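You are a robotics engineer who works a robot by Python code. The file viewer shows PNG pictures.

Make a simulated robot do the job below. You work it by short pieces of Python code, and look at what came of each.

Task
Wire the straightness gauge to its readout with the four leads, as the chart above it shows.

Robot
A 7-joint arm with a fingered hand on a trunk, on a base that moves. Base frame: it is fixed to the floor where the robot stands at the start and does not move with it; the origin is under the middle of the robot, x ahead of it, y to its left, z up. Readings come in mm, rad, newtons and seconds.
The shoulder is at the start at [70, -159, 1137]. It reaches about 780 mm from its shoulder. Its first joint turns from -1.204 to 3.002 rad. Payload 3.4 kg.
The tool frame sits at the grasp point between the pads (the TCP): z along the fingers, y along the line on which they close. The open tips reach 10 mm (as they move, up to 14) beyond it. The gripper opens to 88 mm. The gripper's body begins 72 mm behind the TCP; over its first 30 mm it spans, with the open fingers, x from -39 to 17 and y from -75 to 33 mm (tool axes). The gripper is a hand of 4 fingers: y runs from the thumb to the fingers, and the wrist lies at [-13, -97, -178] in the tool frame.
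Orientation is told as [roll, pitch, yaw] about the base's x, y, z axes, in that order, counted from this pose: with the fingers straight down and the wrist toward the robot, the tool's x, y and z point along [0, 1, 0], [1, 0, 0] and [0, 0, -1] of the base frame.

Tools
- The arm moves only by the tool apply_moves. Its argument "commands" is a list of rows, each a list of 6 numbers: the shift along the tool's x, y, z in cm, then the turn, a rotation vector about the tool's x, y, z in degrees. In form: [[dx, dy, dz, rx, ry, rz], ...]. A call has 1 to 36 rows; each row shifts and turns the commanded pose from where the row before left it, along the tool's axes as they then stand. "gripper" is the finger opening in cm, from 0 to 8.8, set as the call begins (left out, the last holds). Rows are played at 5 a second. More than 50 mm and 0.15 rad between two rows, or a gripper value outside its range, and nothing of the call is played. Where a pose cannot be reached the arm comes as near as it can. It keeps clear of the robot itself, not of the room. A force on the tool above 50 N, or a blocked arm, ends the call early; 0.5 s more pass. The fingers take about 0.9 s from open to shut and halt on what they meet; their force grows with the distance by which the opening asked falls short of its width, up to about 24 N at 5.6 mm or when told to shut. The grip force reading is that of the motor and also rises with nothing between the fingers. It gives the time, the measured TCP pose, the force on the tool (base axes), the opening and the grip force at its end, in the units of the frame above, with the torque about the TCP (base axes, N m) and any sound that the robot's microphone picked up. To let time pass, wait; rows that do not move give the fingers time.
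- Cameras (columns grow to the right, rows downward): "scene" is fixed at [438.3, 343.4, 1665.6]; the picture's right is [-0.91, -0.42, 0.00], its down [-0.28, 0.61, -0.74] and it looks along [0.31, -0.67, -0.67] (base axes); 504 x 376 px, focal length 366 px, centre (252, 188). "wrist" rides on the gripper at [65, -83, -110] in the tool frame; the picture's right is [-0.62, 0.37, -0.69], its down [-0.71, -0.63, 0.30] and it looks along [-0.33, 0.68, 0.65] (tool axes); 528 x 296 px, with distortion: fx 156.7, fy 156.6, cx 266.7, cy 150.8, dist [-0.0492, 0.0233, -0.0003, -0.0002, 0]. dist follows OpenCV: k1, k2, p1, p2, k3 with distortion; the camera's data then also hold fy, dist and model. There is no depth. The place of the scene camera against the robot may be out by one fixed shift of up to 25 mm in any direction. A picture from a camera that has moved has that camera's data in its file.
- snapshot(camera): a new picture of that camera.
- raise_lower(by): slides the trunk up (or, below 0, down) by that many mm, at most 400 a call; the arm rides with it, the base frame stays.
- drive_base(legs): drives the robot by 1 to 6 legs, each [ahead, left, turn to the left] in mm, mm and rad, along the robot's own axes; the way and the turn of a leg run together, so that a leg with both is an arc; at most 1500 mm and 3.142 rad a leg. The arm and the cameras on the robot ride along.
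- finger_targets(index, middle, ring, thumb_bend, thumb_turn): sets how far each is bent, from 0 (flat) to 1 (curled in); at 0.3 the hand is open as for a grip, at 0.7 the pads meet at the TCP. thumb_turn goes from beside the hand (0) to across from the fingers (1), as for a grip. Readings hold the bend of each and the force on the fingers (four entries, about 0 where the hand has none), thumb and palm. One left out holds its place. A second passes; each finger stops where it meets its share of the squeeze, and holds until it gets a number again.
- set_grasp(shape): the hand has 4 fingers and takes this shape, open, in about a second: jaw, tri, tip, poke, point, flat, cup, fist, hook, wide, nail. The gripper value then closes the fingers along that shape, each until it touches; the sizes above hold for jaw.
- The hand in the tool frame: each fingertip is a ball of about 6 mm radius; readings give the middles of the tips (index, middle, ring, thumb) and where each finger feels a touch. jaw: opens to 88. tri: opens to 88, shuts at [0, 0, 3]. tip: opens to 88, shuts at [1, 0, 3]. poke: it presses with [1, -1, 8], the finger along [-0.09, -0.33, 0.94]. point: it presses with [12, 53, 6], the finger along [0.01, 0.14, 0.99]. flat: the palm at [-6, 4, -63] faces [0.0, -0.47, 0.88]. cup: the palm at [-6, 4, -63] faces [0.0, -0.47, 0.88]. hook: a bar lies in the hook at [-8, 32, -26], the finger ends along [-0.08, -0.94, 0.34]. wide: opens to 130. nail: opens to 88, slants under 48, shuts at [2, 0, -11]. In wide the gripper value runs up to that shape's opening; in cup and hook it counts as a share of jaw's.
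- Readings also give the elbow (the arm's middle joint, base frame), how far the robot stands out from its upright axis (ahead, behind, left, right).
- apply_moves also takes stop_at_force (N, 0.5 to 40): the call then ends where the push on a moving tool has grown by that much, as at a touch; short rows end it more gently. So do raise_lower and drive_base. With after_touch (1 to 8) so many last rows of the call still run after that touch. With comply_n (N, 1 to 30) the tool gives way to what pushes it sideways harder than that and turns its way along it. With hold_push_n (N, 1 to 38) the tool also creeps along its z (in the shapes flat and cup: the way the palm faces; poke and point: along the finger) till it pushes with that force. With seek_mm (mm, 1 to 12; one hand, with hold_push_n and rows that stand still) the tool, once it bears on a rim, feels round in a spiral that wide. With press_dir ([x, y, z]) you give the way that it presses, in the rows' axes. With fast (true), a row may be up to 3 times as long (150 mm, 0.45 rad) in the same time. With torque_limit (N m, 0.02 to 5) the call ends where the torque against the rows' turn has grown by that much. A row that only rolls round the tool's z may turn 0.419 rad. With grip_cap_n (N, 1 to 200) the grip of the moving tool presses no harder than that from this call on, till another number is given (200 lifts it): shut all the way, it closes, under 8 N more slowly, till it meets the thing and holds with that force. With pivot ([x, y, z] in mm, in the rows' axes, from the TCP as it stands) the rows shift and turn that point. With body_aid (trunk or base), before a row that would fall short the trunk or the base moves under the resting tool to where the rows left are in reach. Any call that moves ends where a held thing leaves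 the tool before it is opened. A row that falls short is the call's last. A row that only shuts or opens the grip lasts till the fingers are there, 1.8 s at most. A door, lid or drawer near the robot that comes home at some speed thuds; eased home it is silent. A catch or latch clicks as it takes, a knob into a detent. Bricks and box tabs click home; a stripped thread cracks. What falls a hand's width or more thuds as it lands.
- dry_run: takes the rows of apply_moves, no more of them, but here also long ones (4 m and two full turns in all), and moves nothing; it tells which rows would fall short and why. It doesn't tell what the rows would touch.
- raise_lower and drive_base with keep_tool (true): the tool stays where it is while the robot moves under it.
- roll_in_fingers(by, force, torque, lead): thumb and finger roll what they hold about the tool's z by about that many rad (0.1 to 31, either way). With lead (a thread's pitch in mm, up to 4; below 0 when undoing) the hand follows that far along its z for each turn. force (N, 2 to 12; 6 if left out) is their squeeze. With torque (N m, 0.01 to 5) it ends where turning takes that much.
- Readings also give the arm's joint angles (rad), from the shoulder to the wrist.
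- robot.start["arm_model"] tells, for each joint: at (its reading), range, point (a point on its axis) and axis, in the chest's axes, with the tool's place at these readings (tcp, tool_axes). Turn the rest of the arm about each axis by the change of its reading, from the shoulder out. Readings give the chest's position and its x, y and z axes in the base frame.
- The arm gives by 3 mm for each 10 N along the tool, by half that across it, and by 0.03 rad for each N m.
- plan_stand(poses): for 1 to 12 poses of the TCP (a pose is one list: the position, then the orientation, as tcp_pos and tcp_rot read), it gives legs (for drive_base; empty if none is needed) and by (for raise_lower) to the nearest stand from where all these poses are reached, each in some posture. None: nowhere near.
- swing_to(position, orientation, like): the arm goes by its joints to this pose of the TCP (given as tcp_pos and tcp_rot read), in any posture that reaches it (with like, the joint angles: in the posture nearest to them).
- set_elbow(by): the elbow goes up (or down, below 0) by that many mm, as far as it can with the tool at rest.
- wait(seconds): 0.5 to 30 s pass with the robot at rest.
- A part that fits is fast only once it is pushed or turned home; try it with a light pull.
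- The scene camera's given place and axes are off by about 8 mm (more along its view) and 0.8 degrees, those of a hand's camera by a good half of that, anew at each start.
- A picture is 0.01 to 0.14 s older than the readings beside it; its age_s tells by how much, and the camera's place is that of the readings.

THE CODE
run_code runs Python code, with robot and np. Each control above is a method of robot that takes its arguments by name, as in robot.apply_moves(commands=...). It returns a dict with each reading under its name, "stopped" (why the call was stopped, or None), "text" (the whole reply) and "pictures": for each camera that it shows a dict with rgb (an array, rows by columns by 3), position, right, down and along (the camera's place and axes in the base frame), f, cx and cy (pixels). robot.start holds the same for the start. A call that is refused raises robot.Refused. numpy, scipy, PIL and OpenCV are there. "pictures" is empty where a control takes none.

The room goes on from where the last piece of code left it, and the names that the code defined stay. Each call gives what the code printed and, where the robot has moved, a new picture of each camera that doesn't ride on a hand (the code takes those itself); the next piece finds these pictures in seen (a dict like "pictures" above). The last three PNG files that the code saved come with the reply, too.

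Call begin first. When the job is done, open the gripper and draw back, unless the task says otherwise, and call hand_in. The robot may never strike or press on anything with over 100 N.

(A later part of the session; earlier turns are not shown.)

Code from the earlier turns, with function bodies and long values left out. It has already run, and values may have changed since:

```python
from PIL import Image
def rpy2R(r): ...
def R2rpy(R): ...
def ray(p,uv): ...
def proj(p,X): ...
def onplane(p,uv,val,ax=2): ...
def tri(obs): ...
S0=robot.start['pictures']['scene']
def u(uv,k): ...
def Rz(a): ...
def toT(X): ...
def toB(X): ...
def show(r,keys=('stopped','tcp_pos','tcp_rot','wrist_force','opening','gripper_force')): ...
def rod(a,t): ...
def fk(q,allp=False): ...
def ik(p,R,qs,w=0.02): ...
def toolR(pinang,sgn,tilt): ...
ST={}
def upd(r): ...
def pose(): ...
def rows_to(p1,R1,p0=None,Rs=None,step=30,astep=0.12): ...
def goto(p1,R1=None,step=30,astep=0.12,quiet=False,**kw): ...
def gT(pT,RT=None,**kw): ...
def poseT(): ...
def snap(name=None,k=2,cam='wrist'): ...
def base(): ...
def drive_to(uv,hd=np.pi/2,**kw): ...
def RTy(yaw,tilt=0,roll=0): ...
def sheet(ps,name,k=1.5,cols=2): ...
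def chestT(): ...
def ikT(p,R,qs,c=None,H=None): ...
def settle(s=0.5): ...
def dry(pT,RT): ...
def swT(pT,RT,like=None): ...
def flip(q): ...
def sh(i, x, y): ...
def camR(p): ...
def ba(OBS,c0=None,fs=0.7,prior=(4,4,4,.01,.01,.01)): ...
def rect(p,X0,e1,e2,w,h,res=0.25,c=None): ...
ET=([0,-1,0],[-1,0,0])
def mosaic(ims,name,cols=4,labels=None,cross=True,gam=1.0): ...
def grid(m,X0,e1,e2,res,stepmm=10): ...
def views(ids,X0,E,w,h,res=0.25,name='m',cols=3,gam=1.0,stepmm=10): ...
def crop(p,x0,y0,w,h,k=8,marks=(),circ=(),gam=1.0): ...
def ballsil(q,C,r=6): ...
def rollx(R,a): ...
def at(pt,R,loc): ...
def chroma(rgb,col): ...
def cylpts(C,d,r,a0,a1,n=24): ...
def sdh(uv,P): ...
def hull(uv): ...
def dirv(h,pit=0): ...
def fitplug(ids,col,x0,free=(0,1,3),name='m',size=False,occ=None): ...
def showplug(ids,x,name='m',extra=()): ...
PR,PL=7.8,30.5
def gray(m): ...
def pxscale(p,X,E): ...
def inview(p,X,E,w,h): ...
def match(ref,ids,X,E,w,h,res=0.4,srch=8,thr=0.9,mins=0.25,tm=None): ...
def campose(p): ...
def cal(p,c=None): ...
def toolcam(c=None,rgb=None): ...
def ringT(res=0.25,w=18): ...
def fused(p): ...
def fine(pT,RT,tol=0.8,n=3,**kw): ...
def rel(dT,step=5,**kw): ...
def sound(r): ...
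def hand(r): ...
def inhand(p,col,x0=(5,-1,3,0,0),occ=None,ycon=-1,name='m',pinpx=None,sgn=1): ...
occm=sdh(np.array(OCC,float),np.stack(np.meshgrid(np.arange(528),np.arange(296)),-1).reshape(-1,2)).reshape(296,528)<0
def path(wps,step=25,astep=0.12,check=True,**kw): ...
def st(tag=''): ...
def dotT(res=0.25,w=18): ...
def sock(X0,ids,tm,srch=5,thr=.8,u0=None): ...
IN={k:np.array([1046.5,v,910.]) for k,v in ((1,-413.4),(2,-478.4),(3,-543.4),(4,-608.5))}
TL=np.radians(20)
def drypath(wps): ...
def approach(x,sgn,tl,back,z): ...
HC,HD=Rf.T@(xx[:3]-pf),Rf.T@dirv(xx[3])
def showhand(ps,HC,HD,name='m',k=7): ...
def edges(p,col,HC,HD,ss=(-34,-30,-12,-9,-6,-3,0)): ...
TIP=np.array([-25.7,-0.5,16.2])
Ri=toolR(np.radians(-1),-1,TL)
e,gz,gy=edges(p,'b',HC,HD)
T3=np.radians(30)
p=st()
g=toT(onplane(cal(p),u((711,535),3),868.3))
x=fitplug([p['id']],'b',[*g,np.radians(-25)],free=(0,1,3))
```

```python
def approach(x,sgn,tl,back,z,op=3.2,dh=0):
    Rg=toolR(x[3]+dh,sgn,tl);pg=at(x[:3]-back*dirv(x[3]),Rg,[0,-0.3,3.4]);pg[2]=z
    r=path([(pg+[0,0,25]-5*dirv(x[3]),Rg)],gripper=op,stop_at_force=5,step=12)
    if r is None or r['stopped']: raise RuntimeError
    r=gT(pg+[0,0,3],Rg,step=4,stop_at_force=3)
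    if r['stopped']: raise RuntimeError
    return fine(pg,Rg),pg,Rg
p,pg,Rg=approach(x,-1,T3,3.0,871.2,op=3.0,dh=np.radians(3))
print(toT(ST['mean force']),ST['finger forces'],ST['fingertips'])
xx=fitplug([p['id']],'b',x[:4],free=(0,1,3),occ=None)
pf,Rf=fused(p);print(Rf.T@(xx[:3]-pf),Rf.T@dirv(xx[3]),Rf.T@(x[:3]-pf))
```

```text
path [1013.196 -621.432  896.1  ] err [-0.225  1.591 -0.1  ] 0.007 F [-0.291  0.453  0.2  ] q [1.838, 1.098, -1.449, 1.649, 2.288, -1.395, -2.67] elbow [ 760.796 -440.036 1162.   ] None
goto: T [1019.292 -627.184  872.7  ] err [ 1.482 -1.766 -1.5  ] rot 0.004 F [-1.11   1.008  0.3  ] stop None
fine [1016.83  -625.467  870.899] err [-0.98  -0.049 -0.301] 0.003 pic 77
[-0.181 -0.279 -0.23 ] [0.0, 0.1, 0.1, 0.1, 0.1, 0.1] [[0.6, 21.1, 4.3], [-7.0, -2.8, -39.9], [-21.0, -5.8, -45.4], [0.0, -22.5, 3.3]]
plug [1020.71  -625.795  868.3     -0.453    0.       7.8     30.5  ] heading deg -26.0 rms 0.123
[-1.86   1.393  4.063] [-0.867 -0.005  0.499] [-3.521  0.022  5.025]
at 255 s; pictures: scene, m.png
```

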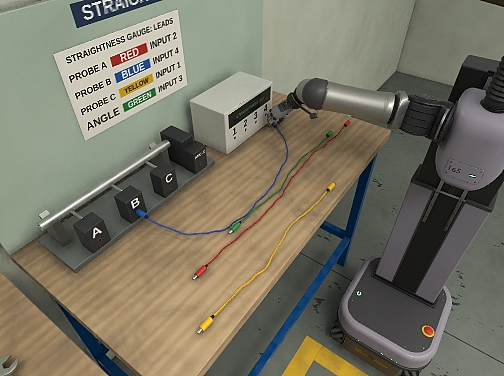

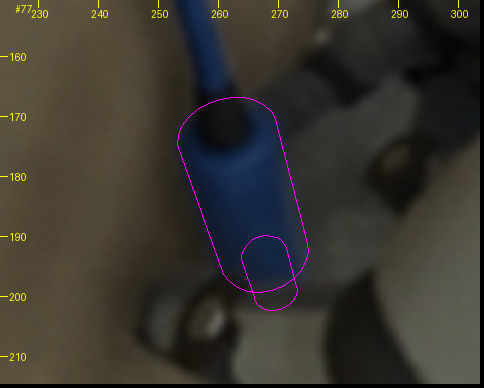

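```python
r=upd(robot.apply_moves(commands=[[0]*6]*6,gripper=0,grip_cap_n=14));hand(r);print(r.get('touch'));p1=st()
xx=fitplug([p1['id']],'b',xx[:4],free=(0,1,3),occ=occm,name=None)
pf,Rf=fused(p1);HC,HD=Rf.T@(xx[:3]-pf),Rf.T@dirv(xx[3]);print(HC,HD,HC+26.5*HD)
rel([-4,0,6],step=3);rel([-36,10,9],step=8);p2=st()
settle(6);p3=st();print(ST.get('touch'))
showhand([p1,p2,p3],HC,HD)
for p in (p1,p2,p3):
    e,gz,gy=edges(p,'b',HC,HD);print(p['id'],e[:,0],e[:,1],gz,gy)
```

```text
open 7.7 gf 14.6 ff [14.1, 0.0, 0.0, 0.1, 14.1, 0.0] tips [[0.8, 8.9, 4.0], [-6.5, -3.4, -48.1], [-20.5, -4.9, -54.0], [-0.2, -12.5, 2.0]] F [-0.038  0.196  0.1  ] None
[[1.0, 6.7, 4.1], None, None, [-0.4, -9.5, 3.2]]
 P [1016.8 -625.5  870.8] F [-0.2 -0.2 -0.2] tips [[0.8, 8.9, 4.0], [-6.4, -1.8, -49.1], [-0.2, -12.5, 2.0]] ff [14.2, 0.0, 14.1] []
plug [1020.733 -629.098  868.3     -0.491    0.       7.8     30.5  ] heading deg -28.1 rms 0.101
[-3.16  -1.575  4.71 ] [-0.866 -0.043  0.498] [-26.105  -2.724  17.917]
rel [1012.592 -626.233  878.6  ] F [1.024 0.502 0.   ] None []
rel [ 977.387 -615.793  887.6  ] F [ 0.37  -0.336 -0.7  ] None []
 P [ 976.5 -615.2  887.4] F [-0.  -0.2 -0.3] tips [[0.8, 8.9, 4.0], [-6.4, -1.8, -49.1], [0.9, -12.6, 3.0]] ff [13.9, 0.0, 14.0] []
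 P [ 976.5 -615.3  887.4] F [ 0.3 -0.1 -0.3] tips [[0.8, 8.9, 4.0], [-6.4, -1.8, -49.1], [0.9, -12.6, 3.0]] ff [13.9, 0.0, 14.0] []
[[0.8, 6.2, 4.2], None, None, [1.2, -8.6, 2.9]]
78 [-3.4  -3.35 -8.9  -8.55 -8.2  -7.7  -5.05] [1.85 1.9  8.5  8.15 7.5  7.05 7.25] -0.8313071832115239 0.5867825329151011
79 [-3.8  -3.4  -8.75 -8.5  -8.2  -7.6  -4.6 ] [0.9  1.25 8.05 7.85 6.95 6.5  6.8 ] -0.8313071832115239 0.5867825329151011
80 [-3.75 -3.4  -8.65 -8.45 -8.25 -7.45 -4.95] [1.   1.3  8.05 7.75 6.7  6.4  6.75] -0.8313071832115239 0.5867825329151011
at 267 s; pictures: scene, m.png
```

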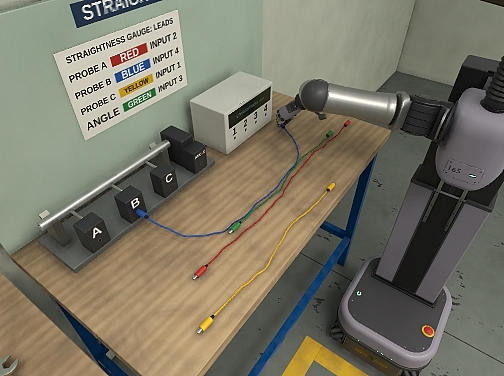

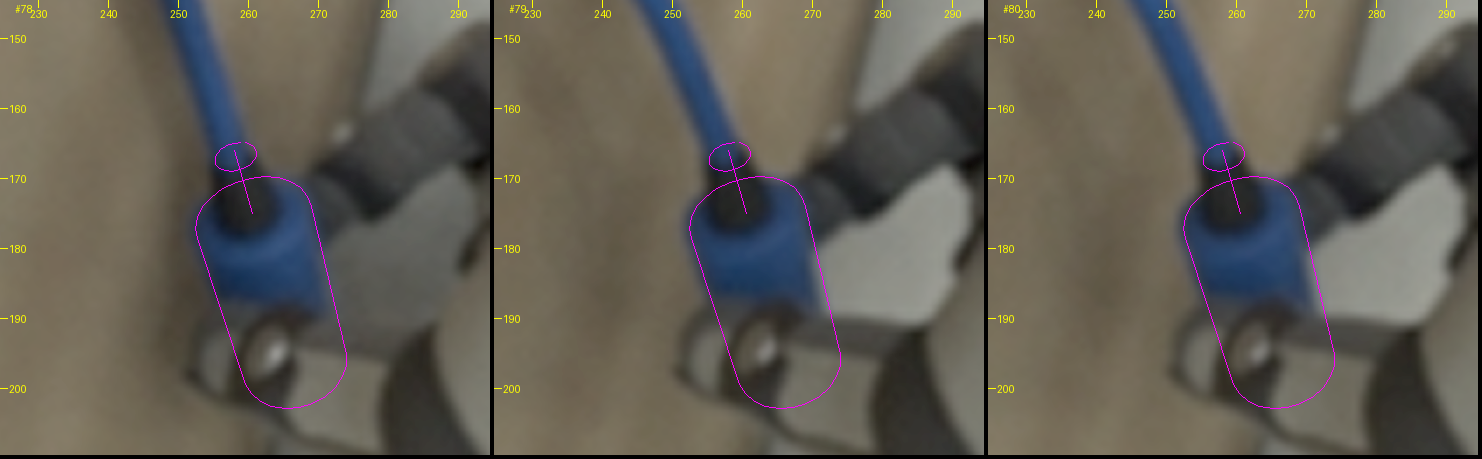

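```python
E0=edges(p3,'b',HC,HD)[0]
TIP=np.array([-25.5,-2.2,17.6]);Ri=toolR(np.radians(1),-1,T3)
r=path([(at(IN[4]-[45,0,0],Ri,TIP),Ri),(at(IN[4]-[18,0,0],Ri,TIP),Ri)],step=10)
p=fine(at(IN[4]-[7,0,0],Ri,TIP),Ri,tol=0.6,n=3);print(ST['joint angles'],at(IN[4],Ri,TIP))
e=edges(p,'b',HC,HD)[0];print((e-E0).T);showhand([p3,p],HC,HD)
```

```text
path [ 997.643 -605.686  911.3  ] err [ 0.26   1.253 -1.592] 0.007 F [0.374 0.174 0.1  ] q [1.801, 1.199, -1.497, 1.513, 2.147, -1.742, -2.927] elbow [ 769.188 -464.083 1154.1  ] None
fine [1009.563 -607.409  912.788] err [ 1.18  -0.469 -0.104] 0.007 pic 83
[1.803, 1.225, -1.501, 1.449, 2.154, -1.717, -2.885] [1015.383 -606.939  912.892]
[[ 0.65  0.1   0.5   0.7   0.85  1.    2.  ]
 [ 0.3  -0.1   0.2   0.35  0.2   0.15  0.25]]
at 272 s; pictures: scene, m.png
```

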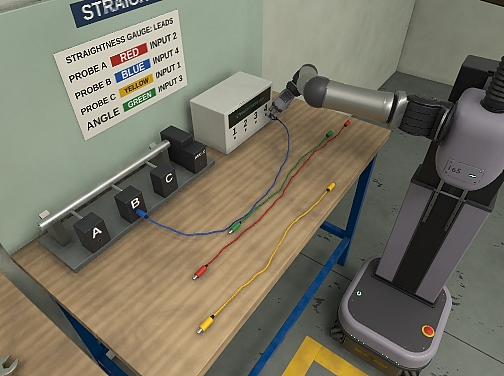

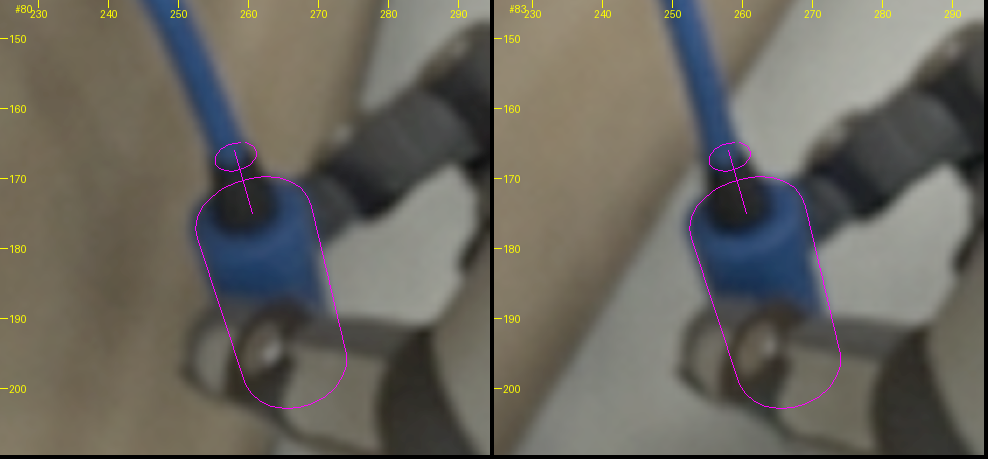

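```python
r=rel([14,0,0],step=1,stop_at_force=2.5);p=st();print(ST.get('touch'),ST['moment'])
ps=[p]
for i in range(3):
    r=rel([1.5,0,0],step=0.75,stop_at_force=5);p=st();ps.append(p)
    if r['stopped'] or toT(ST['mean force'])[0]<-6: break
showhand(ps,HC,HD)
```

```text
rel [1017.774 -607.11   913.2  ] F [ 0.313 -0.042 -0.5  ] stopped in row 13: the force on the tool changed by as much as was asked; the commanded pose now lies on the r []
 P [1017.  -606.9  913.5] F [-0.3  0.8 -0.7] tips [[0.8, 8.9, 4.0], [-6.4, -1.8, -49.1], [-0.3, -13.4, 1.8]] ff [14.8, 0.0, 13.7] []
[[0.9, 7.1, 4.1], None, None, [-0.7, -8.5, 2.7]] [0.02, 0.03, 0.06]
rel [1018.167 -607.034  913.5  ] F [-1.126  1.617 -0.3  ] None []
 P [1019.  -606.7  913.5] F [-2.   1.6  0.2] tips [[0.8, 9.6, 4.1], [-6.4, -1.8, -49.1], [0.7, -12.4, 2.8]] ff [15.2, 0.0, 13.7] []
rel [1020.221 -607.657  913.7  ] F [-3.633  1.949  0.7  ] None []
 P [1019.5 -607.9  913.6] F [-4.   1.5 -0.2] tips [[0.8, 9.6, 4.1], [-6.4, -1.8, -49.1], [0.7, -12.4, 2.8]] ff [15.9, 0.1, 14.2] []
rel [1021.4   -607.431  914.4  ] F [-4.634  1.858 -0.5  ] None []
 P [1020.4 -607.4  914.3] F [-4.4  1.3 -0.5] tips [[0.8, 9.6, 4.1], [-6.4, -1.8, -49.1], [0.7, -12.4, 2.8]] ff [15.9, 0.1, 14.2] []
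at 280 s; pictures: scene, m.png
```

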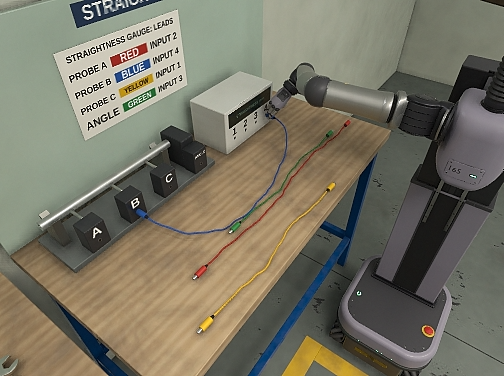

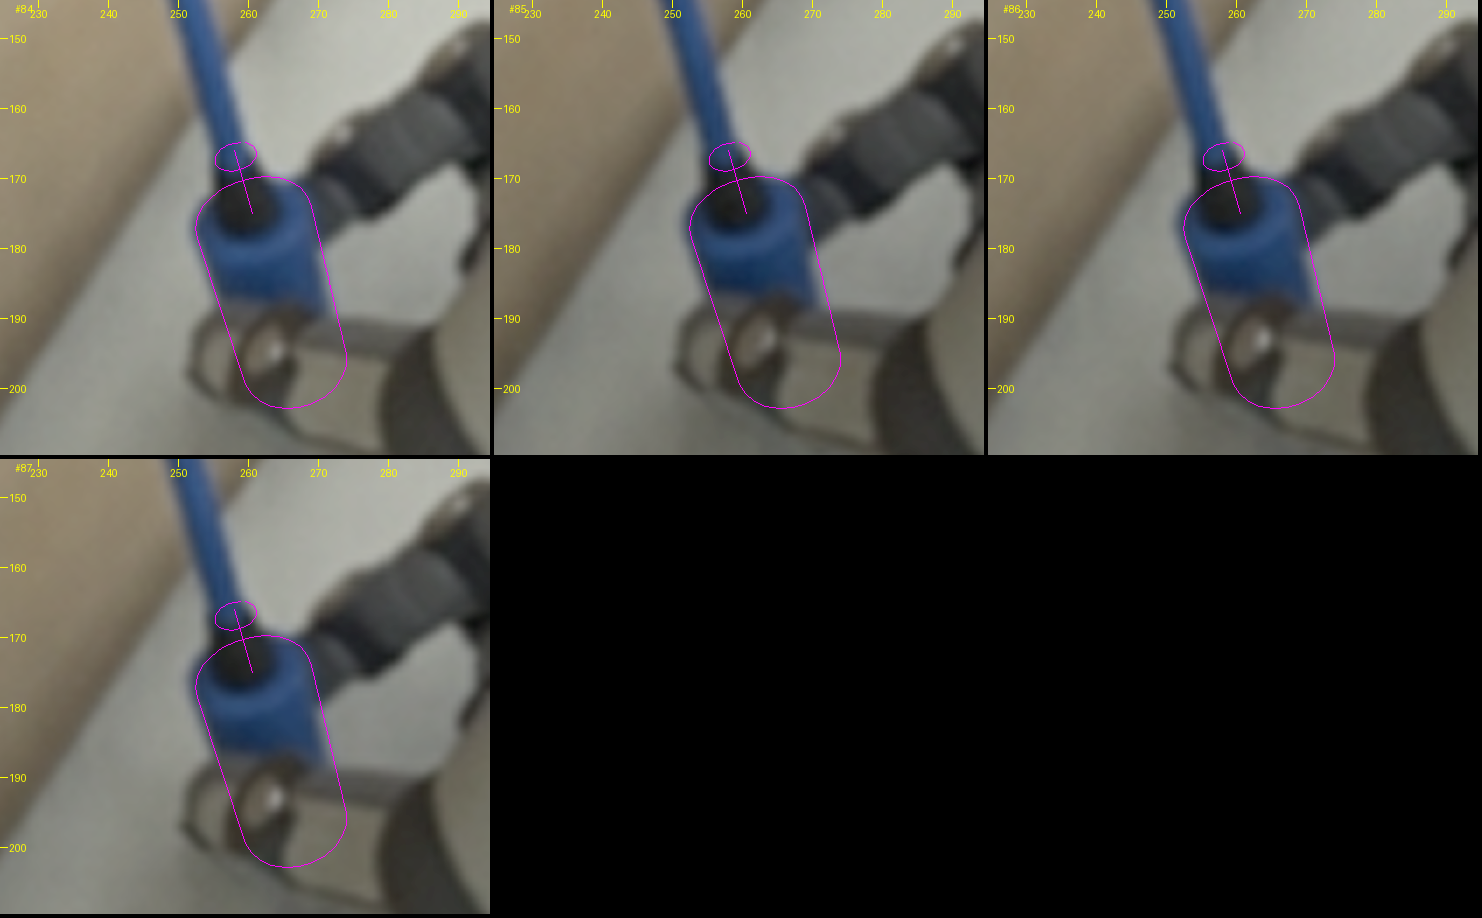

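```python
def push_home(fmax=17,n=12,dmax=None):
    snapd=False;ps=[]
    for i in range(n):
        F=toT(ST['mean force']);lat=np.clip(F*0.3,-.5,.5)*(np.abs(F)>1.0);lat[0]=1.5
        r=rel(lat,step=0.85,stop_at_force=7);s1=sound(r);p=st();ps.append(p);s2=sound(ST)
        if s1 or s2: snapd=True;break
        if r['stopped'] or toT(ST['mean force'])[0]<-fmax: break
    print('snap',snapd,'touch',ST.get('touch'),ST['finger forces']);return snapd,ps
sn,ps=push_home()
showhand(ps[-3:],HC,HD)
```

```text
rel [1021.577 -607.295  914.2  ] F [-3.735  1.42   0.4  ] None []
 P [1020.7 -607.3  914.2] F [-5.   1.4 -0.5] tips [[0.8, 9.6, 4.1], [-6.4, -1.8, -49.1], [0.7, -12.4, 2.8]] ff [15.9, 0.0, 14.3] []
rel [1022.555 -607.616  915.2  ] F [-7.558  1.703 -0.7  ] None []
 P [1022.9 -606.9  914.8] F [-7.3  1.8 -0.8] tips [[0.8, 9.6, 4.1], [-6.4, -1.8, -49.1], [2.2, -12.6, 3.3]] ff [15.9, 0.1, 14.3] []
rel [1023.579 -607.113  914.4  ] F [-8.117  0.374 -0.3  ] None []
 P [1023.2 -606.5  913.7] F [-7.9  1.  -0.6] tips [[0.8, 9.6, 4.1], [-6.4, -1.8, -49.1], [2.2, -12.6, 3.3]] ff [15.5, 0.1, 14.9] []
rel [1024.24  -605.255  913.4  ] F [-9.371  0.54  -0.7  ] None []
 P [1024.1 -605.5  914.2] F [-9.8  1.2 -0.6] tips [[0.8, 9.6, 4.1], [-6.4, -1.8, -49.1], [2.2, -12.6, 3.3]] ff [15.7, 0.0, 15.0] []
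rel [1026.189 -606.917  914.9  ] F [-12.385   1.386  -1.3  ] None []
 P [1026.  -606.8  914.7] F [-9.7  0.7 -0.4] tips [[0.8, 9.6, 4.1], [-6.4, -1.8, -49.1], [2.2, -12.6, 3.3]] ff [15.7, 0.0, 15.0] []
rel [1026.853 -607.197  915.8  ] F [-8.842  0.438 -1.1  ] None ['heard: snap']
 P [1027.5 -606.6  914.7] F [-9.3  0.2 -1.2] tips [[0.8, 9.6, 4.1], [-6.4, -1.8, -49.1], [0.5, -13.4, 3.4]] ff [15.7, 0.1, 15.5] []
snap True touch [[0.4, 7.1, 4.2], None, None, [0.7, -7.8, 2.8]] [15.7, 0.1, 0.0, 0.0, 15.5, 0.0]
at 288 s; pictures: scene, m.png
```

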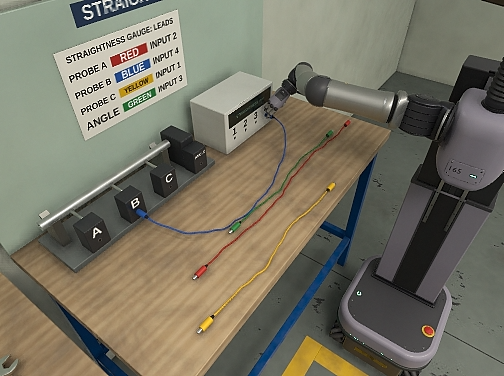

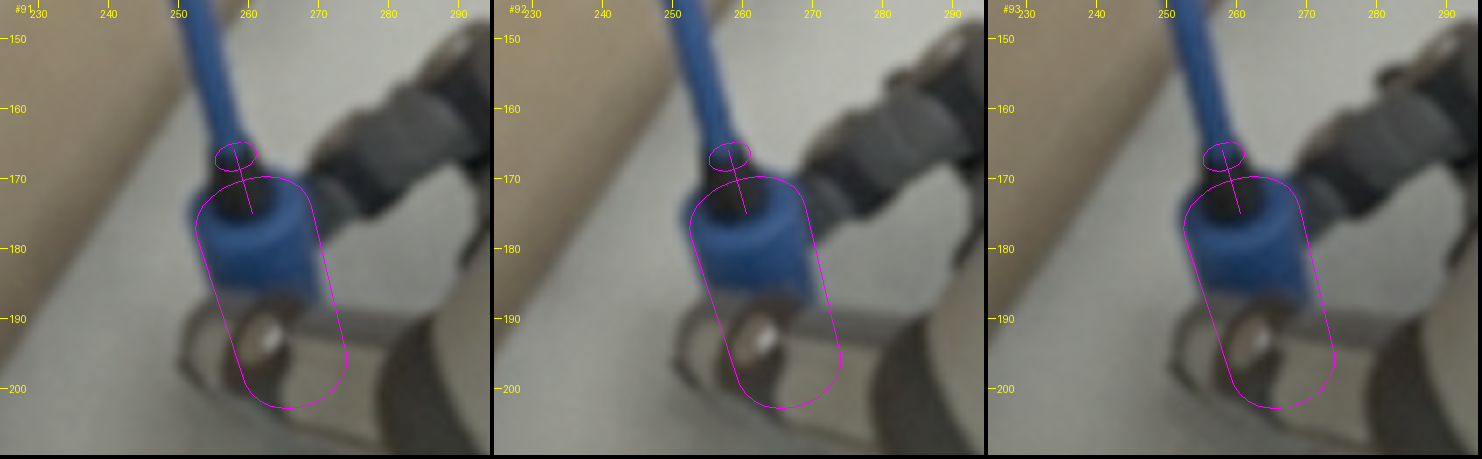

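```python
def test_release(op=3.2):
    r=rel([1.5,0,0],step=0.75,stop_at_force=5);st('seat')
    for i in range(10):
        F=toT(ST['mean force'])[0]
        r=rel([-(2.5 if F<-6 else 1.0),0,0],step=0.85);p=st()
        if toT(ST['mean force'])[0]>2.5: break
    ok=toT(ST['mean force'])[0]>2.5
    rel([1.5,0,0],step=1);st('neutral')
    r=upd(robot.apply_moves(commands=[[0]*6]*5,gripper=op));hand(r);print(sound(r))
    rel([-5,0,6],step=2,stop_at_force=4)
    rel([-12,0,45],step=5,stop_at_force=4)
    print('held',ok)
test_release()
r=path([([975,-650,965],toolR(np.radians(-75),-1,0))],step=15);p=st();Image.fromarray(p['rgb']).resize((1584,888),Image.BICUBIC).save('w.png')
showplug([p['id']],[1031,-608.6,910.3,0,0,PR,PL])
```

```text
rel [1028.855 -607.015  914.4  ] F [-10.87   -0.665  -1.2  ] None []
seat P [1028.8 -607.1  914. ] F [-11.4  -0.5  -1.2] tips [[0.8, 9.6, 4.1], [-6.4, -1.8, -49.1], [0.5, -13.4, 3.4]] ff [15.6, 0.1, 16.0] []
rel [1028.659 -607.053  914.   ] F [-9.095  0.695 -0.1  ] None []
 P [1028.5 -607.2  913.7] F [-9.   0.3 -0.7] tips [[0.8, 9.6, 4.1], [-6.4, -1.8, -49.1], [0.5, -13.4, 3.4]] ff [15.7, 0.0, 15.7] []
rel [1027.31  -606.396  914.   ] F [-3.569  0.026 -1.   ] None []
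 P [1026.3 -606.3  913.9] F [-3.6 -0.4 -1.4] tips [[0.8, 9.6, 4.1], [-6.4, -1.8, -49.1], [0.2, -13.3, 3.2]] ff [15.2, 0.0, 15.5] []
rel [1027.193 -606.317  913.9  ] F [-2.651 -0.51  -0.3  ] None []
 P [1026.1 -606.2  913.8] F [-2.9 -0.7 -0.7] tips [[0.8, 9.6, 4.1], [-6.4, -1.8, -49.1], [0.2, -13.3, 3.2]] ff [14.7, 0.0, 16.0] []
rel [1026.88  -606.275  913.9  ] F [-1.261 -0.854 -0.3  ] None []
 P [1025.8 -606.   913.7] F [-0.8 -1.8 -0.5] tips [[0.8, 9.6, 4.1], [-6.4, -1.8, -49.1], [0.2, -13.3, 3.2]] ff [13.7, 0.0, 15.8] []
rel [1027.322 -607.514  913.3  ] F [ 0.517 -1.632 -0.4  ] None []
 P [1026.2 -606.4  913.1] F [ 1.5 -1.7 -0. ] tips [[0.8, 9.6, 4.1], [-6.4, -1.8, -49.1], [0.2, -13.3, 3.2]] ff [13.9, 0.0, 15.6] []
rel [1027.167 -607.238  913.   ] F [ 4.211 -0.718 -0.4  ] None []
 P [1026.1 -606.2  913. ] F [ 3.8 -0.5 -0.8] tips [[1.3, 9.6, 3.7], [-7.3, -2.7, -49.9], [-0.4, -12.9, 2.0]] ff [13.7, 0.1, 14.3] []
rel [1027.265 -607.219  913.   ] F [ 3.331 -0.378  1.   ] None []
neutral P [1026.2 -606.   912.7] F [ 3.3 -1.3  0. ] tips [[1.3, 9.6, 3.7], [-7.3, -2.7, -49.9], [-0.4, -12.9, 2.0]] ff [13.5, 0.0, 14.7] []
open 31.9 gf 0.1 ff [0.1, 0.1, 0.1, 0.0, 0.1, 0.0] tips [[-0.1, 21.8, 3.1], [-6.7, -3.3, -40.1], [-20.9, -6.0, -46.2], [-0.3, -23.0, 2.9]] F [-0.102 -0.529 -0.7  ] None
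[]
rel [1021.917 -606.415  919.6  ] F [-0.004 -0.51  -0.5  ] None []
rel [1007.991 -606.547  963.8  ] F [ 1.02  -0.008 -0.1  ] None []
held True
path [ 977.029 -650.995  967.2  ] err [ 2.029 -0.995  2.2  ] 0.007 F [-0.215  0.06   0.3  ] q [1.88, 1.033, -1.738, 1.74, 2.082, -1.4, -1.559] elbow [ 749.824 -425.344 1177.2  ] None
 P [ 977.1 -649.9  966.4] F [ 0.1 -0.  -0.2] tips [[-0.1, 21.8, 3.1], [-6.7, -3.3, -40.1], [-0.3, -23.0, 2.9]] ff [0.1, 0.1, 0.0] []
at 308 s; pictures: scene, w.png, m.png
```

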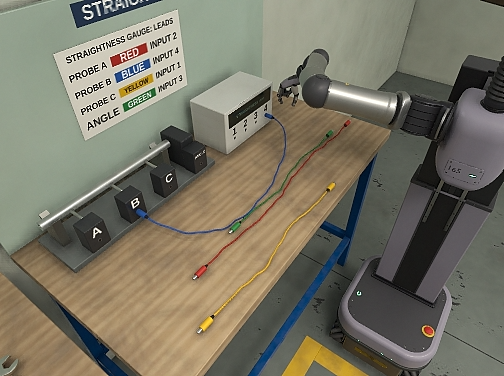

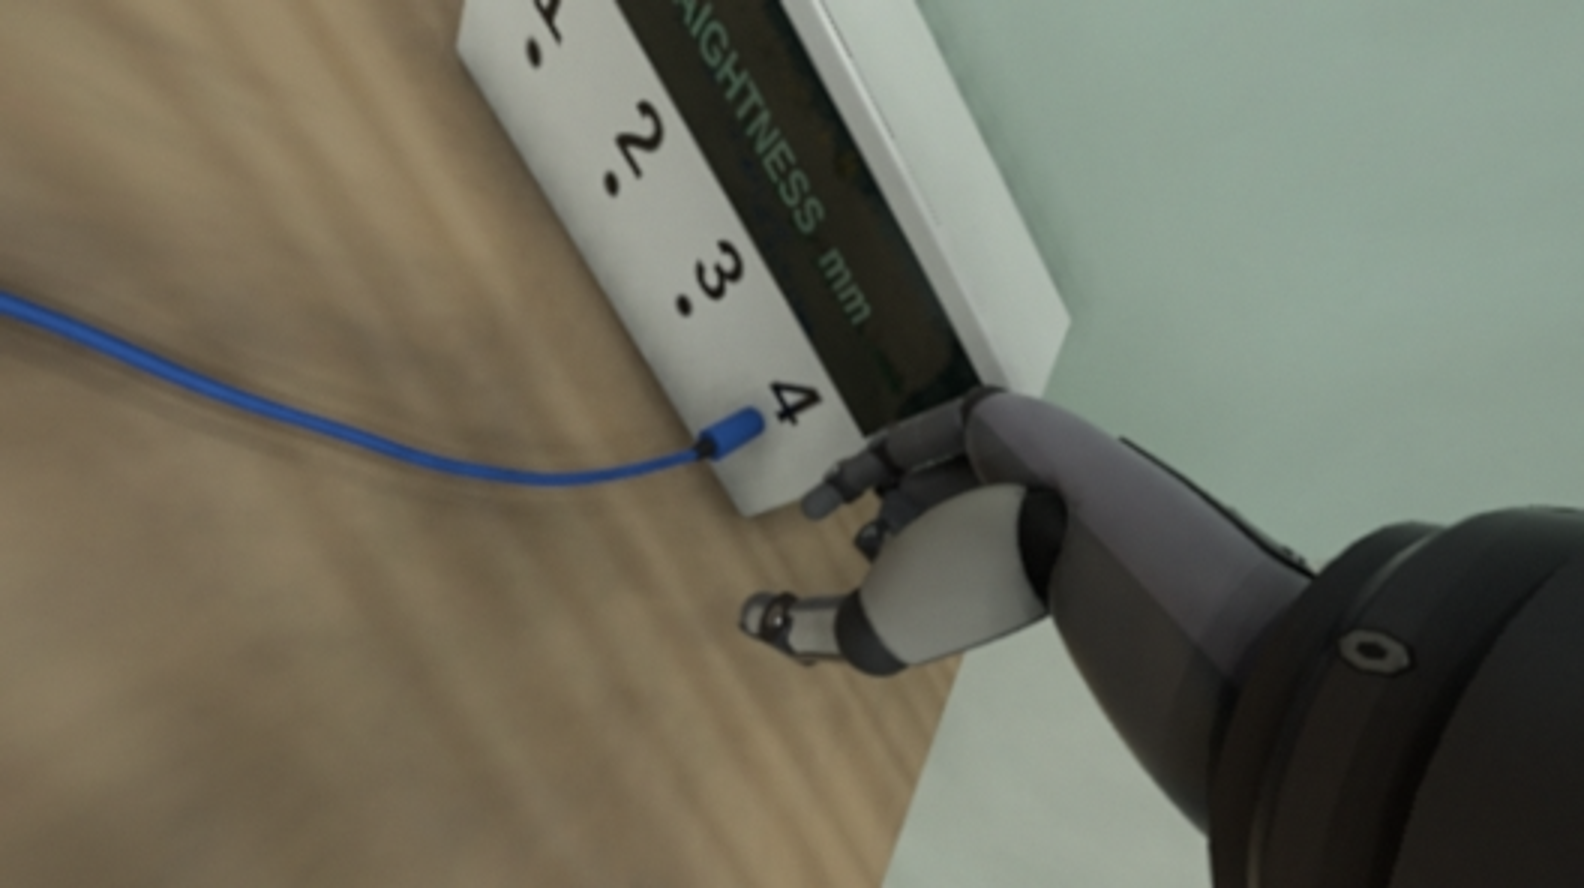

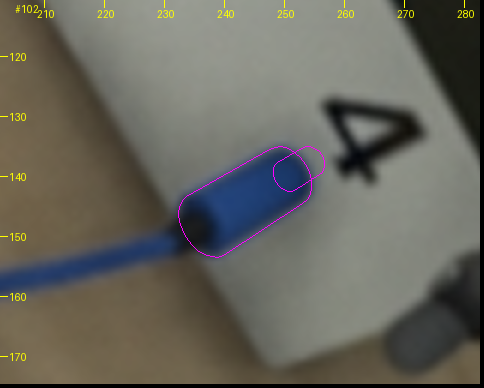

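```python
s=snap(cam='scene')
for n,a in [('greenR',(989,402)),('redR',(1042,370)),('greenL',(706,683)),('redL',(602,815)),('yelL',(619,972)),('yelR',(993,560))]: print(n,toT(onplane(S0,u(a,3),878)))
r=path([([820,-740,940],toolR(np.radians(-90),-1,0))]);pa=st()
r=path([([810,-780,920],toolR(np.radians(-110),-1,0))]);pb=st()
sheet([pa,pb],'w',k=2,cols=1)
```

```text
greenR [ 819.511 -709.109  878.   ]
redR [ 797.482 -818.754  878.   ]
greenL [ 817.645 -119.492  878.   ]
redL [797.076  51.063 878.   ]
yelL [691.386 149.42  878.   ]
yelR [ 676.672 -439.293  878.   ]
path [ 819.013 -741.16   938.6  ] err [-0.987 -1.16  -1.4  ] 0.009 F [-0.517 -1.016  1.1  ] q [1.906, 1.197, -1.754, 2.217, 2.178, -1.595, -1.894] elbow [ 766.711 -470.263 1168.   ] None
 P [ 818.9 -740.7  938.5] F [-0.2  0.2  0.3] tips [[-0.1, 21.8, 3.1], [-6.7, -3.3, -40.1], [-0.3, -23.0, 2.9]] ff [0.1, 0.0, 0.0] []
path [ 809.798 -777.962  918.9  ] err [-0.202  2.038 -1.1  ] 0.008 F [ 0.064  0.725 -0.3  ] q [1.927, 1.232, -1.714, 2.217, 2.257, -1.372, -1.67] elbow [ 770.072 -477.152 1165.   ] None
 P [ 808.8 -778.7  919.2] F [-0.3 -0.1 -0.1] tips [[-0.1, 21.8, 3.1], [-6.7, -3.3, -40.1], [-0.3, -23.0, 2.9]] ff [0.0, 0.0, 0.1] []
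at 313 s; pictures: scene, w.png
```

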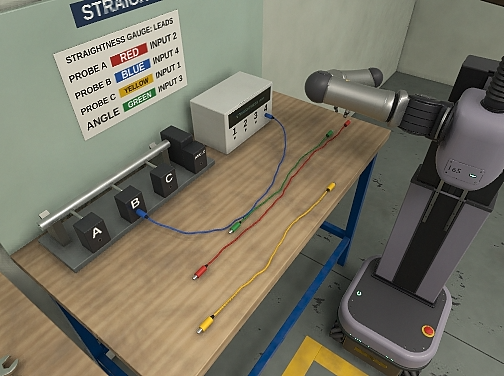

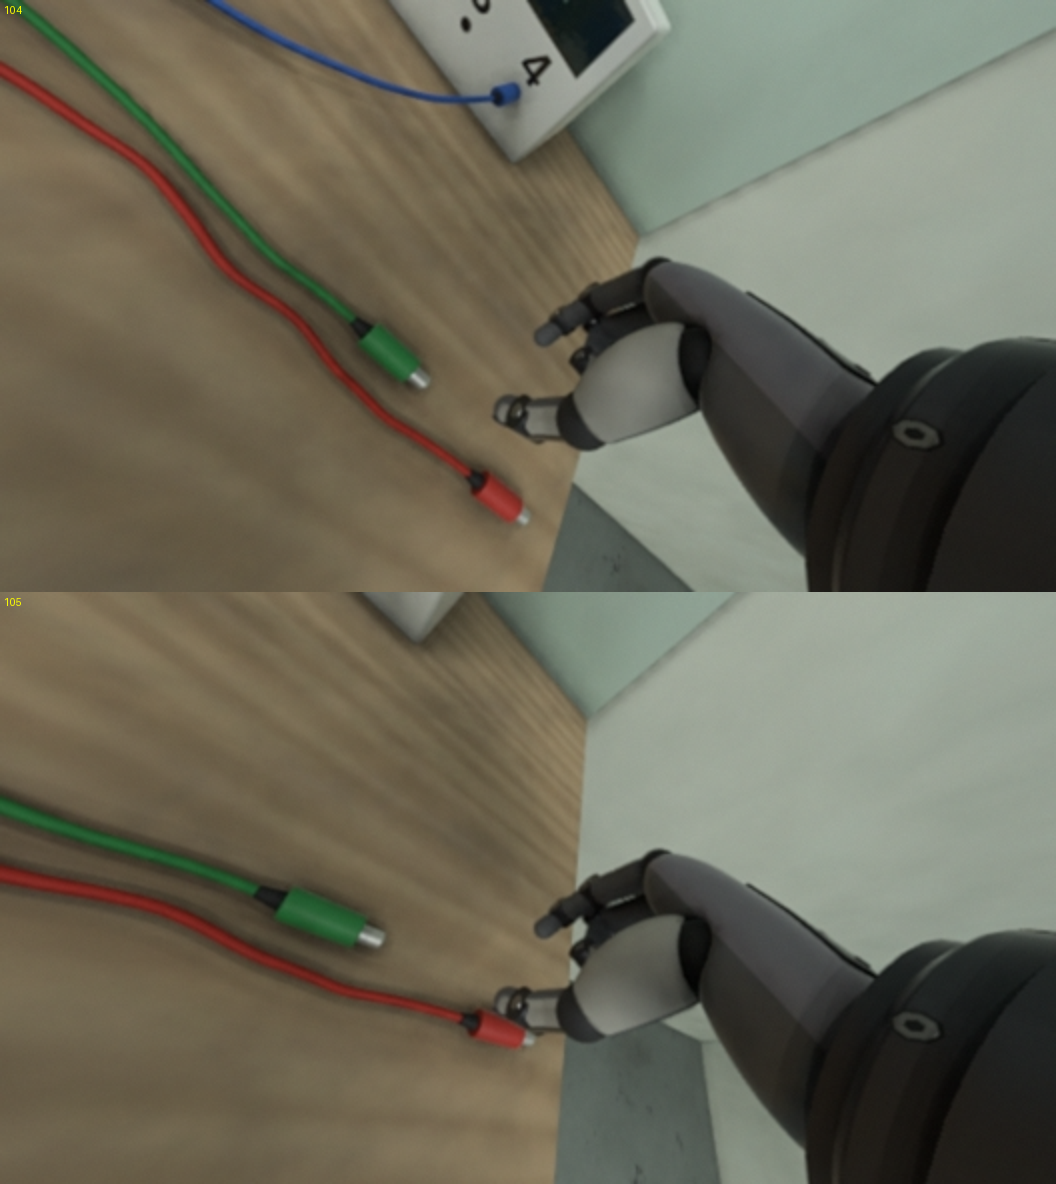

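```python
g=toT(onplane(cal(pa),u((388,353),2),868.3))
x=fitplug([pa['id'],pb['id']],'g',[*g,np.radians(-88)],free=(0,1,2,3),name='m1')
x=fitplug([pa['id'],pb['id']],'g',[x[0],x[1],868.3,x[3]],free=(0,1,3),name=None)
g=toT(onplane(cal(pa),u((498,499),2),868.3));xr=fitplug([pa['id']],'r',[*g,np.radians(-88)],free=(0,1,3),name=None)
views([pa['id'],pb['id']],[x[0]-10,x[1],863],ET,140,100)
```

```text
plug [ 805.759 -695.922  871.253   -1.572    0.       7.8     30.5  ] heading deg -90.1 rms 0.073
plug [ 806.808 -696.142  868.3     -1.571    0.       7.8     30.5  ] heading deg -90.0 rms 0.080
plug [ 783.463 -804.     868.3     -1.581    0.       7.8     30.5  ] heading deg -90.6 rms 0.047
at 313 s; pictures: m1.png, m.png
```

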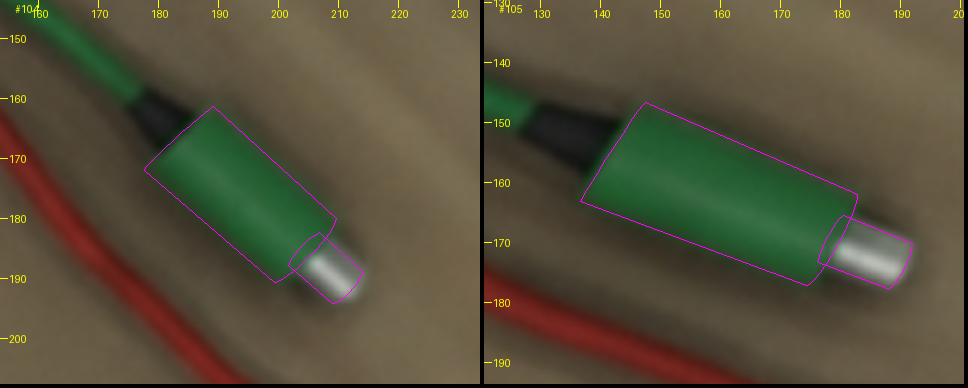

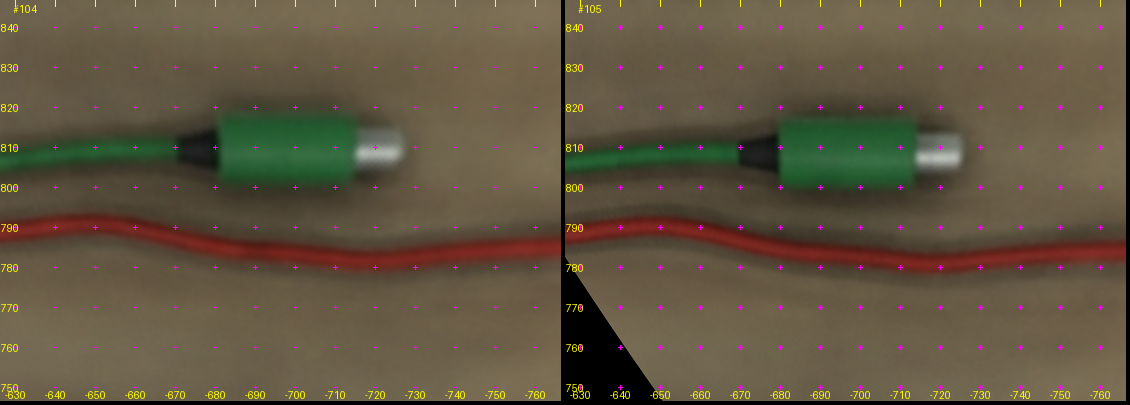

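```python
Rg=toolR(x[3],-1,T3);Ri=toolR(np.radians(1),-1,T3)
drypath([([818,-745,900],Rg),([818,-745,871],Rg),([805,-692,871],Rg),([805,-692,935],Rg),([860,-620,940],toolR(np.radians(-50),-1,T3)),([940,-543,925],toolR(np.radians(-10),-1,T3)),([985,-543,913],Ri),([1028,-542,913],Ri)])
q=ST['joint angles']
for pp,R in [([805,-692,871],Rg),([860,-620,940],toolR(np.radians(-50),-1,T3)),([940,-543,925],toolR(np.radians(-10),-1,T3)),([985,-543,913],Ri),([1028,-542,913],Ri)]:
    q,e=ikT(pp,R,q);print(q,round(e,1))
```

```text
15 would fall short: row 7, 8 (row 7: joint 4 at its end (1 is at the shoulder); short by 19.0 mm and 0.0 rad; another posture of the arm reaches the last pose; with body_aid the robot looks for a place from which the rows are in reach)
[ 1.161  0.47  -1.001  2.46   2.732 -1.123 -1.752] 0.0
[ 1.635  0.661 -1.441  2.431  2.474 -1.508 -2.482] 0.0
[ 1.685  0.815 -1.436  1.983  2.302 -1.72  -2.82 ] 0.0
[ 1.682  0.985 -1.41   1.669  2.232 -1.726 -2.869] 0.0
[ 1.723  1.082 -1.42   1.439  2.206 -1.624 -2.774] 0.0
at 313 s; pictures: scene
```

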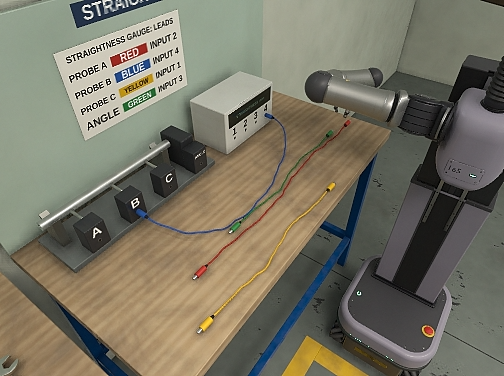

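```python
rel([50,40,10],step=20)
drive_to([290,-600])
r=path([([818,-745,905],Rg)],gripper=3.0);pa=st()
x=fitplug([pa['id']],'g',x[:4],free=(0,1,3),name='m1')
drypath([([818,-745,871],Rg),([805,-692,871],Rg),([805,-692,935],Rg),([860,-620,940],toolR(np.radians(-50),-1,T3)),([940,-543,925],toolR(np.radians(-10),-1,T3)),([985,-543,913],Ri),([1028,-542,913],Ri)])
r=gT([818,-745,871.5],Rg,step=4,stop_at_force=2.5);st()
r=gT([803.5,-742,871.2],Rg,step=3,stop_at_force=3);p=st()
Image.fromarray(p['rgb']).resize((1584,888),Image.BICUBIC).save('w.png')
```

```text
rel [ 860.677 -740.174  929.6  ] F [-0.548  0.2   -0.5  ] None []
base (array([ 292.611, -599.629]), 1.567) tcp [ 809.042 -736.967  927.9  ] stop None
path [ 817.752 -744.661  906.9  ] err [-0.248  0.339  1.9  ] 0.005 F [-0.699  0.986  0.5  ] q [1.716, 0.918, -1.396, 2.208, 2.499, -0.951, -2.131] elbow [ 690.986 -388.391 1153.9  ] None
 P [ 818.2 -744.3  906.8] F [ 0.4 -0.  -0.2] tips [[0.5, 21.3, 2.9], [-6.7, -3.3, -40.1], [0.2, -22.5, 1.6]] ff [0.1, 0.0, 0.0] []
plug [ 807.878 -696.544  868.3     -1.568    0.       7.8     30.5  ] heading deg -89.8 rms 0.064
12 every row is in reach
goto: T [ 817.522 -743.993  872.   ] err [-0.478  1.007  0.5  ] rot 0.006 F [0.196 0.038 0.5  ] stop None
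 P [ 817.3 -744.1  871.5] F [ 0.1 -0.2 -0.2] tips [[0.5, 21.3, 2.9], [-6.7, -3.3, -40.1], [0.2, -22.5, 1.6]] ff [0.0, 0.1, 0.1] []
goto: T [ 804.431 -742.641  871.7  ] err [ 0.931 -0.641  0.5  ] rot 0.005 F [ 0.287 -0.963 -0.2  ] stop None
 P [ 804.6 -742.3  871.3] F [-0.5  0.  -0.1] tips [[0.5, 21.3, 2.9], [-6.7, -3.3, -40.1], [0.2, -22.5, 1.6]] ff [0.1, 0.0, 0.0] []
at 323 s; pictures: scene, m1.png, w.png
```

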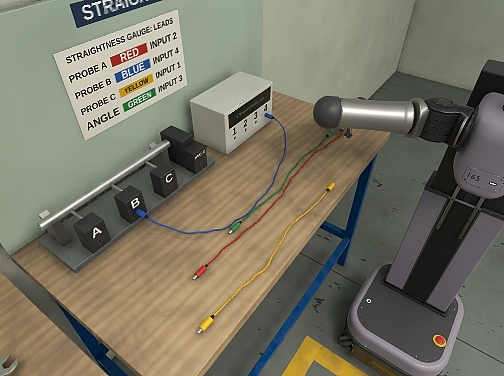

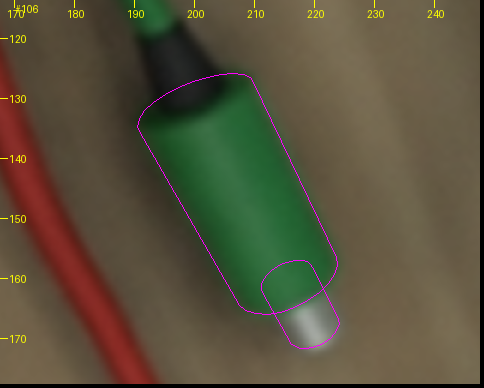

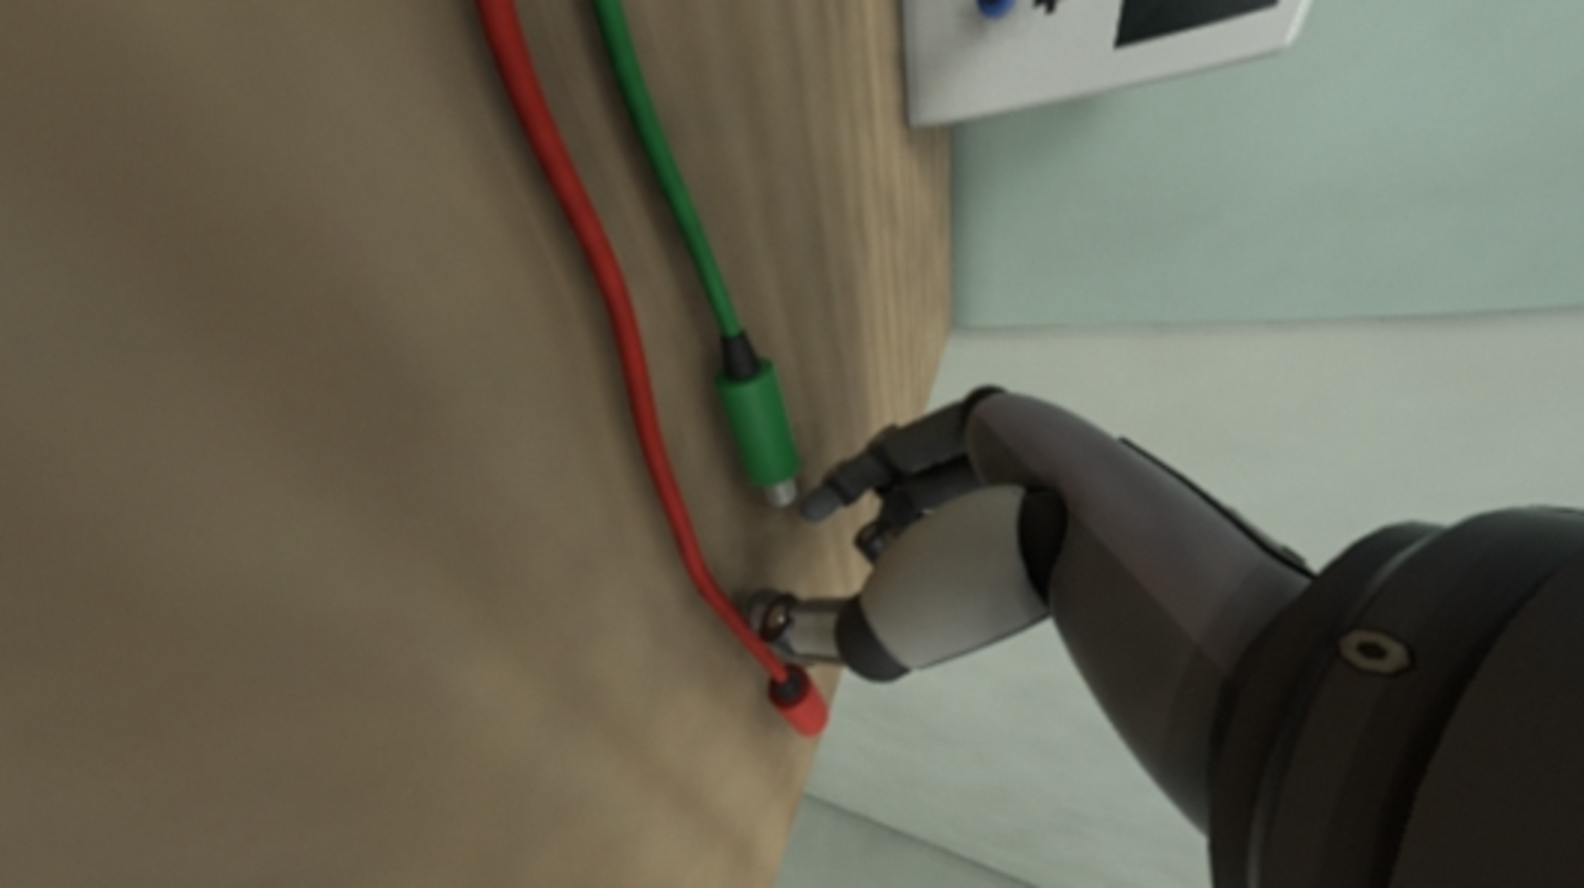

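```python
x=fitplug([p['id']],'g',x[:4],free=(0,1,3),name=None)
def grasp_pose(x,sgn,tl,back,z):
    Rg=toolR(x[3],sgn,tl);pg=at(x[:3]-back*dirv(x[3]),Rg,[0,-0.8,3.4]);pg[2]=z;return pg,Rg
pg,Rg=grasp_pose(x,-1,T3,3.0,871.1)
gT(pg,Rg,step=4,stop_at_force=3);p0=fine(pg,Rg)
def close_and_lift(x,col,lift=30):
    global HC,HD,TIP,E0
    r=upd(robot.apply_moves(commands=[[0]*6]*6,gripper=0,grip_cap_n=14));hand(r);print(r.get('touch'));p1=st()
    xx=fitplug([p1['id']],col,x[:4],free=(0,1,3),occ=occm,name=None)
    pf,Rf=fused(p1);HC,HD=Rf.T@(xx[:3]-pf),Rf.T@dirv(xx[3]);print('fit',HC,HD,HC+26.5*HD,'prior centre',Rf.T@(x[:3]-pf))
    rel([0,0,lift],step=6);p2=st()
    E0=edges(p1,col,HC,HD)[0];print(E0.T,'\n',(edges(p2,col,HC,HD)[0]-E0).T)
    return p1,p2
p1,p2=close_and_lift(x,'g');showhand([p0,p1,p2],HC,HD)
```

```text
plug [ 808.432 -696.469  868.3     -1.564    0.       7.8     30.5  ] heading deg -89.6 rms 0.057
goto: T [ 808.679 -693.249  869.4  ] err [-0.52  -1.486 -1.7  ] rot 0.006 F [-1.341 -0.971  0.9  ] stop None
fine [ 808.998 -691.724  870.896] err [-0.201  0.04  -0.204] 0.009 pic 111
open 11.2 gf 13.9 ff [13.3, 0.0, 0.0, 0.0, 13.1, 0.0] tips [[0.6, 8.5, 3.2], [-7.2, -3.1, -48.4], [-20.2, -5.1, -53.8], [-1.0, -14.1, 2.2]] F [-0.827 -0.465  0.4  ] None
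[[0.6, 6.4, 3.0], None, None, [0.3, -9.4, 2.3]]
 P [ 809.3 -691.6  871.3] F [-0.1  0.2 -0.2] tips [[0.6, 8.5, 3.2], [-6.9, -1.4, -49.5], [1.5, -14.2, 2.5]] ff [12.9, 0.0, 12.8] []
plug [ 806.806 -696.681  868.3     -1.668    0.       7.8     30.5  ] heading deg -95.6 rms 0.079
fit [-2.86  -2.554  5.081] [-0.861 -0.103  0.498] [-25.68   -5.274  18.274] prior centre [-2.677 -0.927  4.99 ]
rel [ 807.614 -691.418  901.5  ] F [ 0.253 -0.257 -0.1  ] None []
 P [ 808.  -691.7  901.2] F [ 0.1  0.2 -0.2] tips [[0.6, 8.5, 3.2], [-6.9, -1.4, -49.5], [1.5, -14.2, 2.5]] ff [12.2, 0.0, 12.1] []
[[-4.4  -3.95 -8.5  -8.   -8.   -7.75 -4.6 ]
 [ 0.75  1.35  7.75  7.55  7.55  7.6   8.1 ]] 
 [[-2.05 -1.   -0.1   0.05  0.5   0.55 -0.2 ]
 [-1.35 -1.6  -0.3  -0.3  -0.35 -0.3  -0.25]]
at 334 s; pictures: scene, m.png
```

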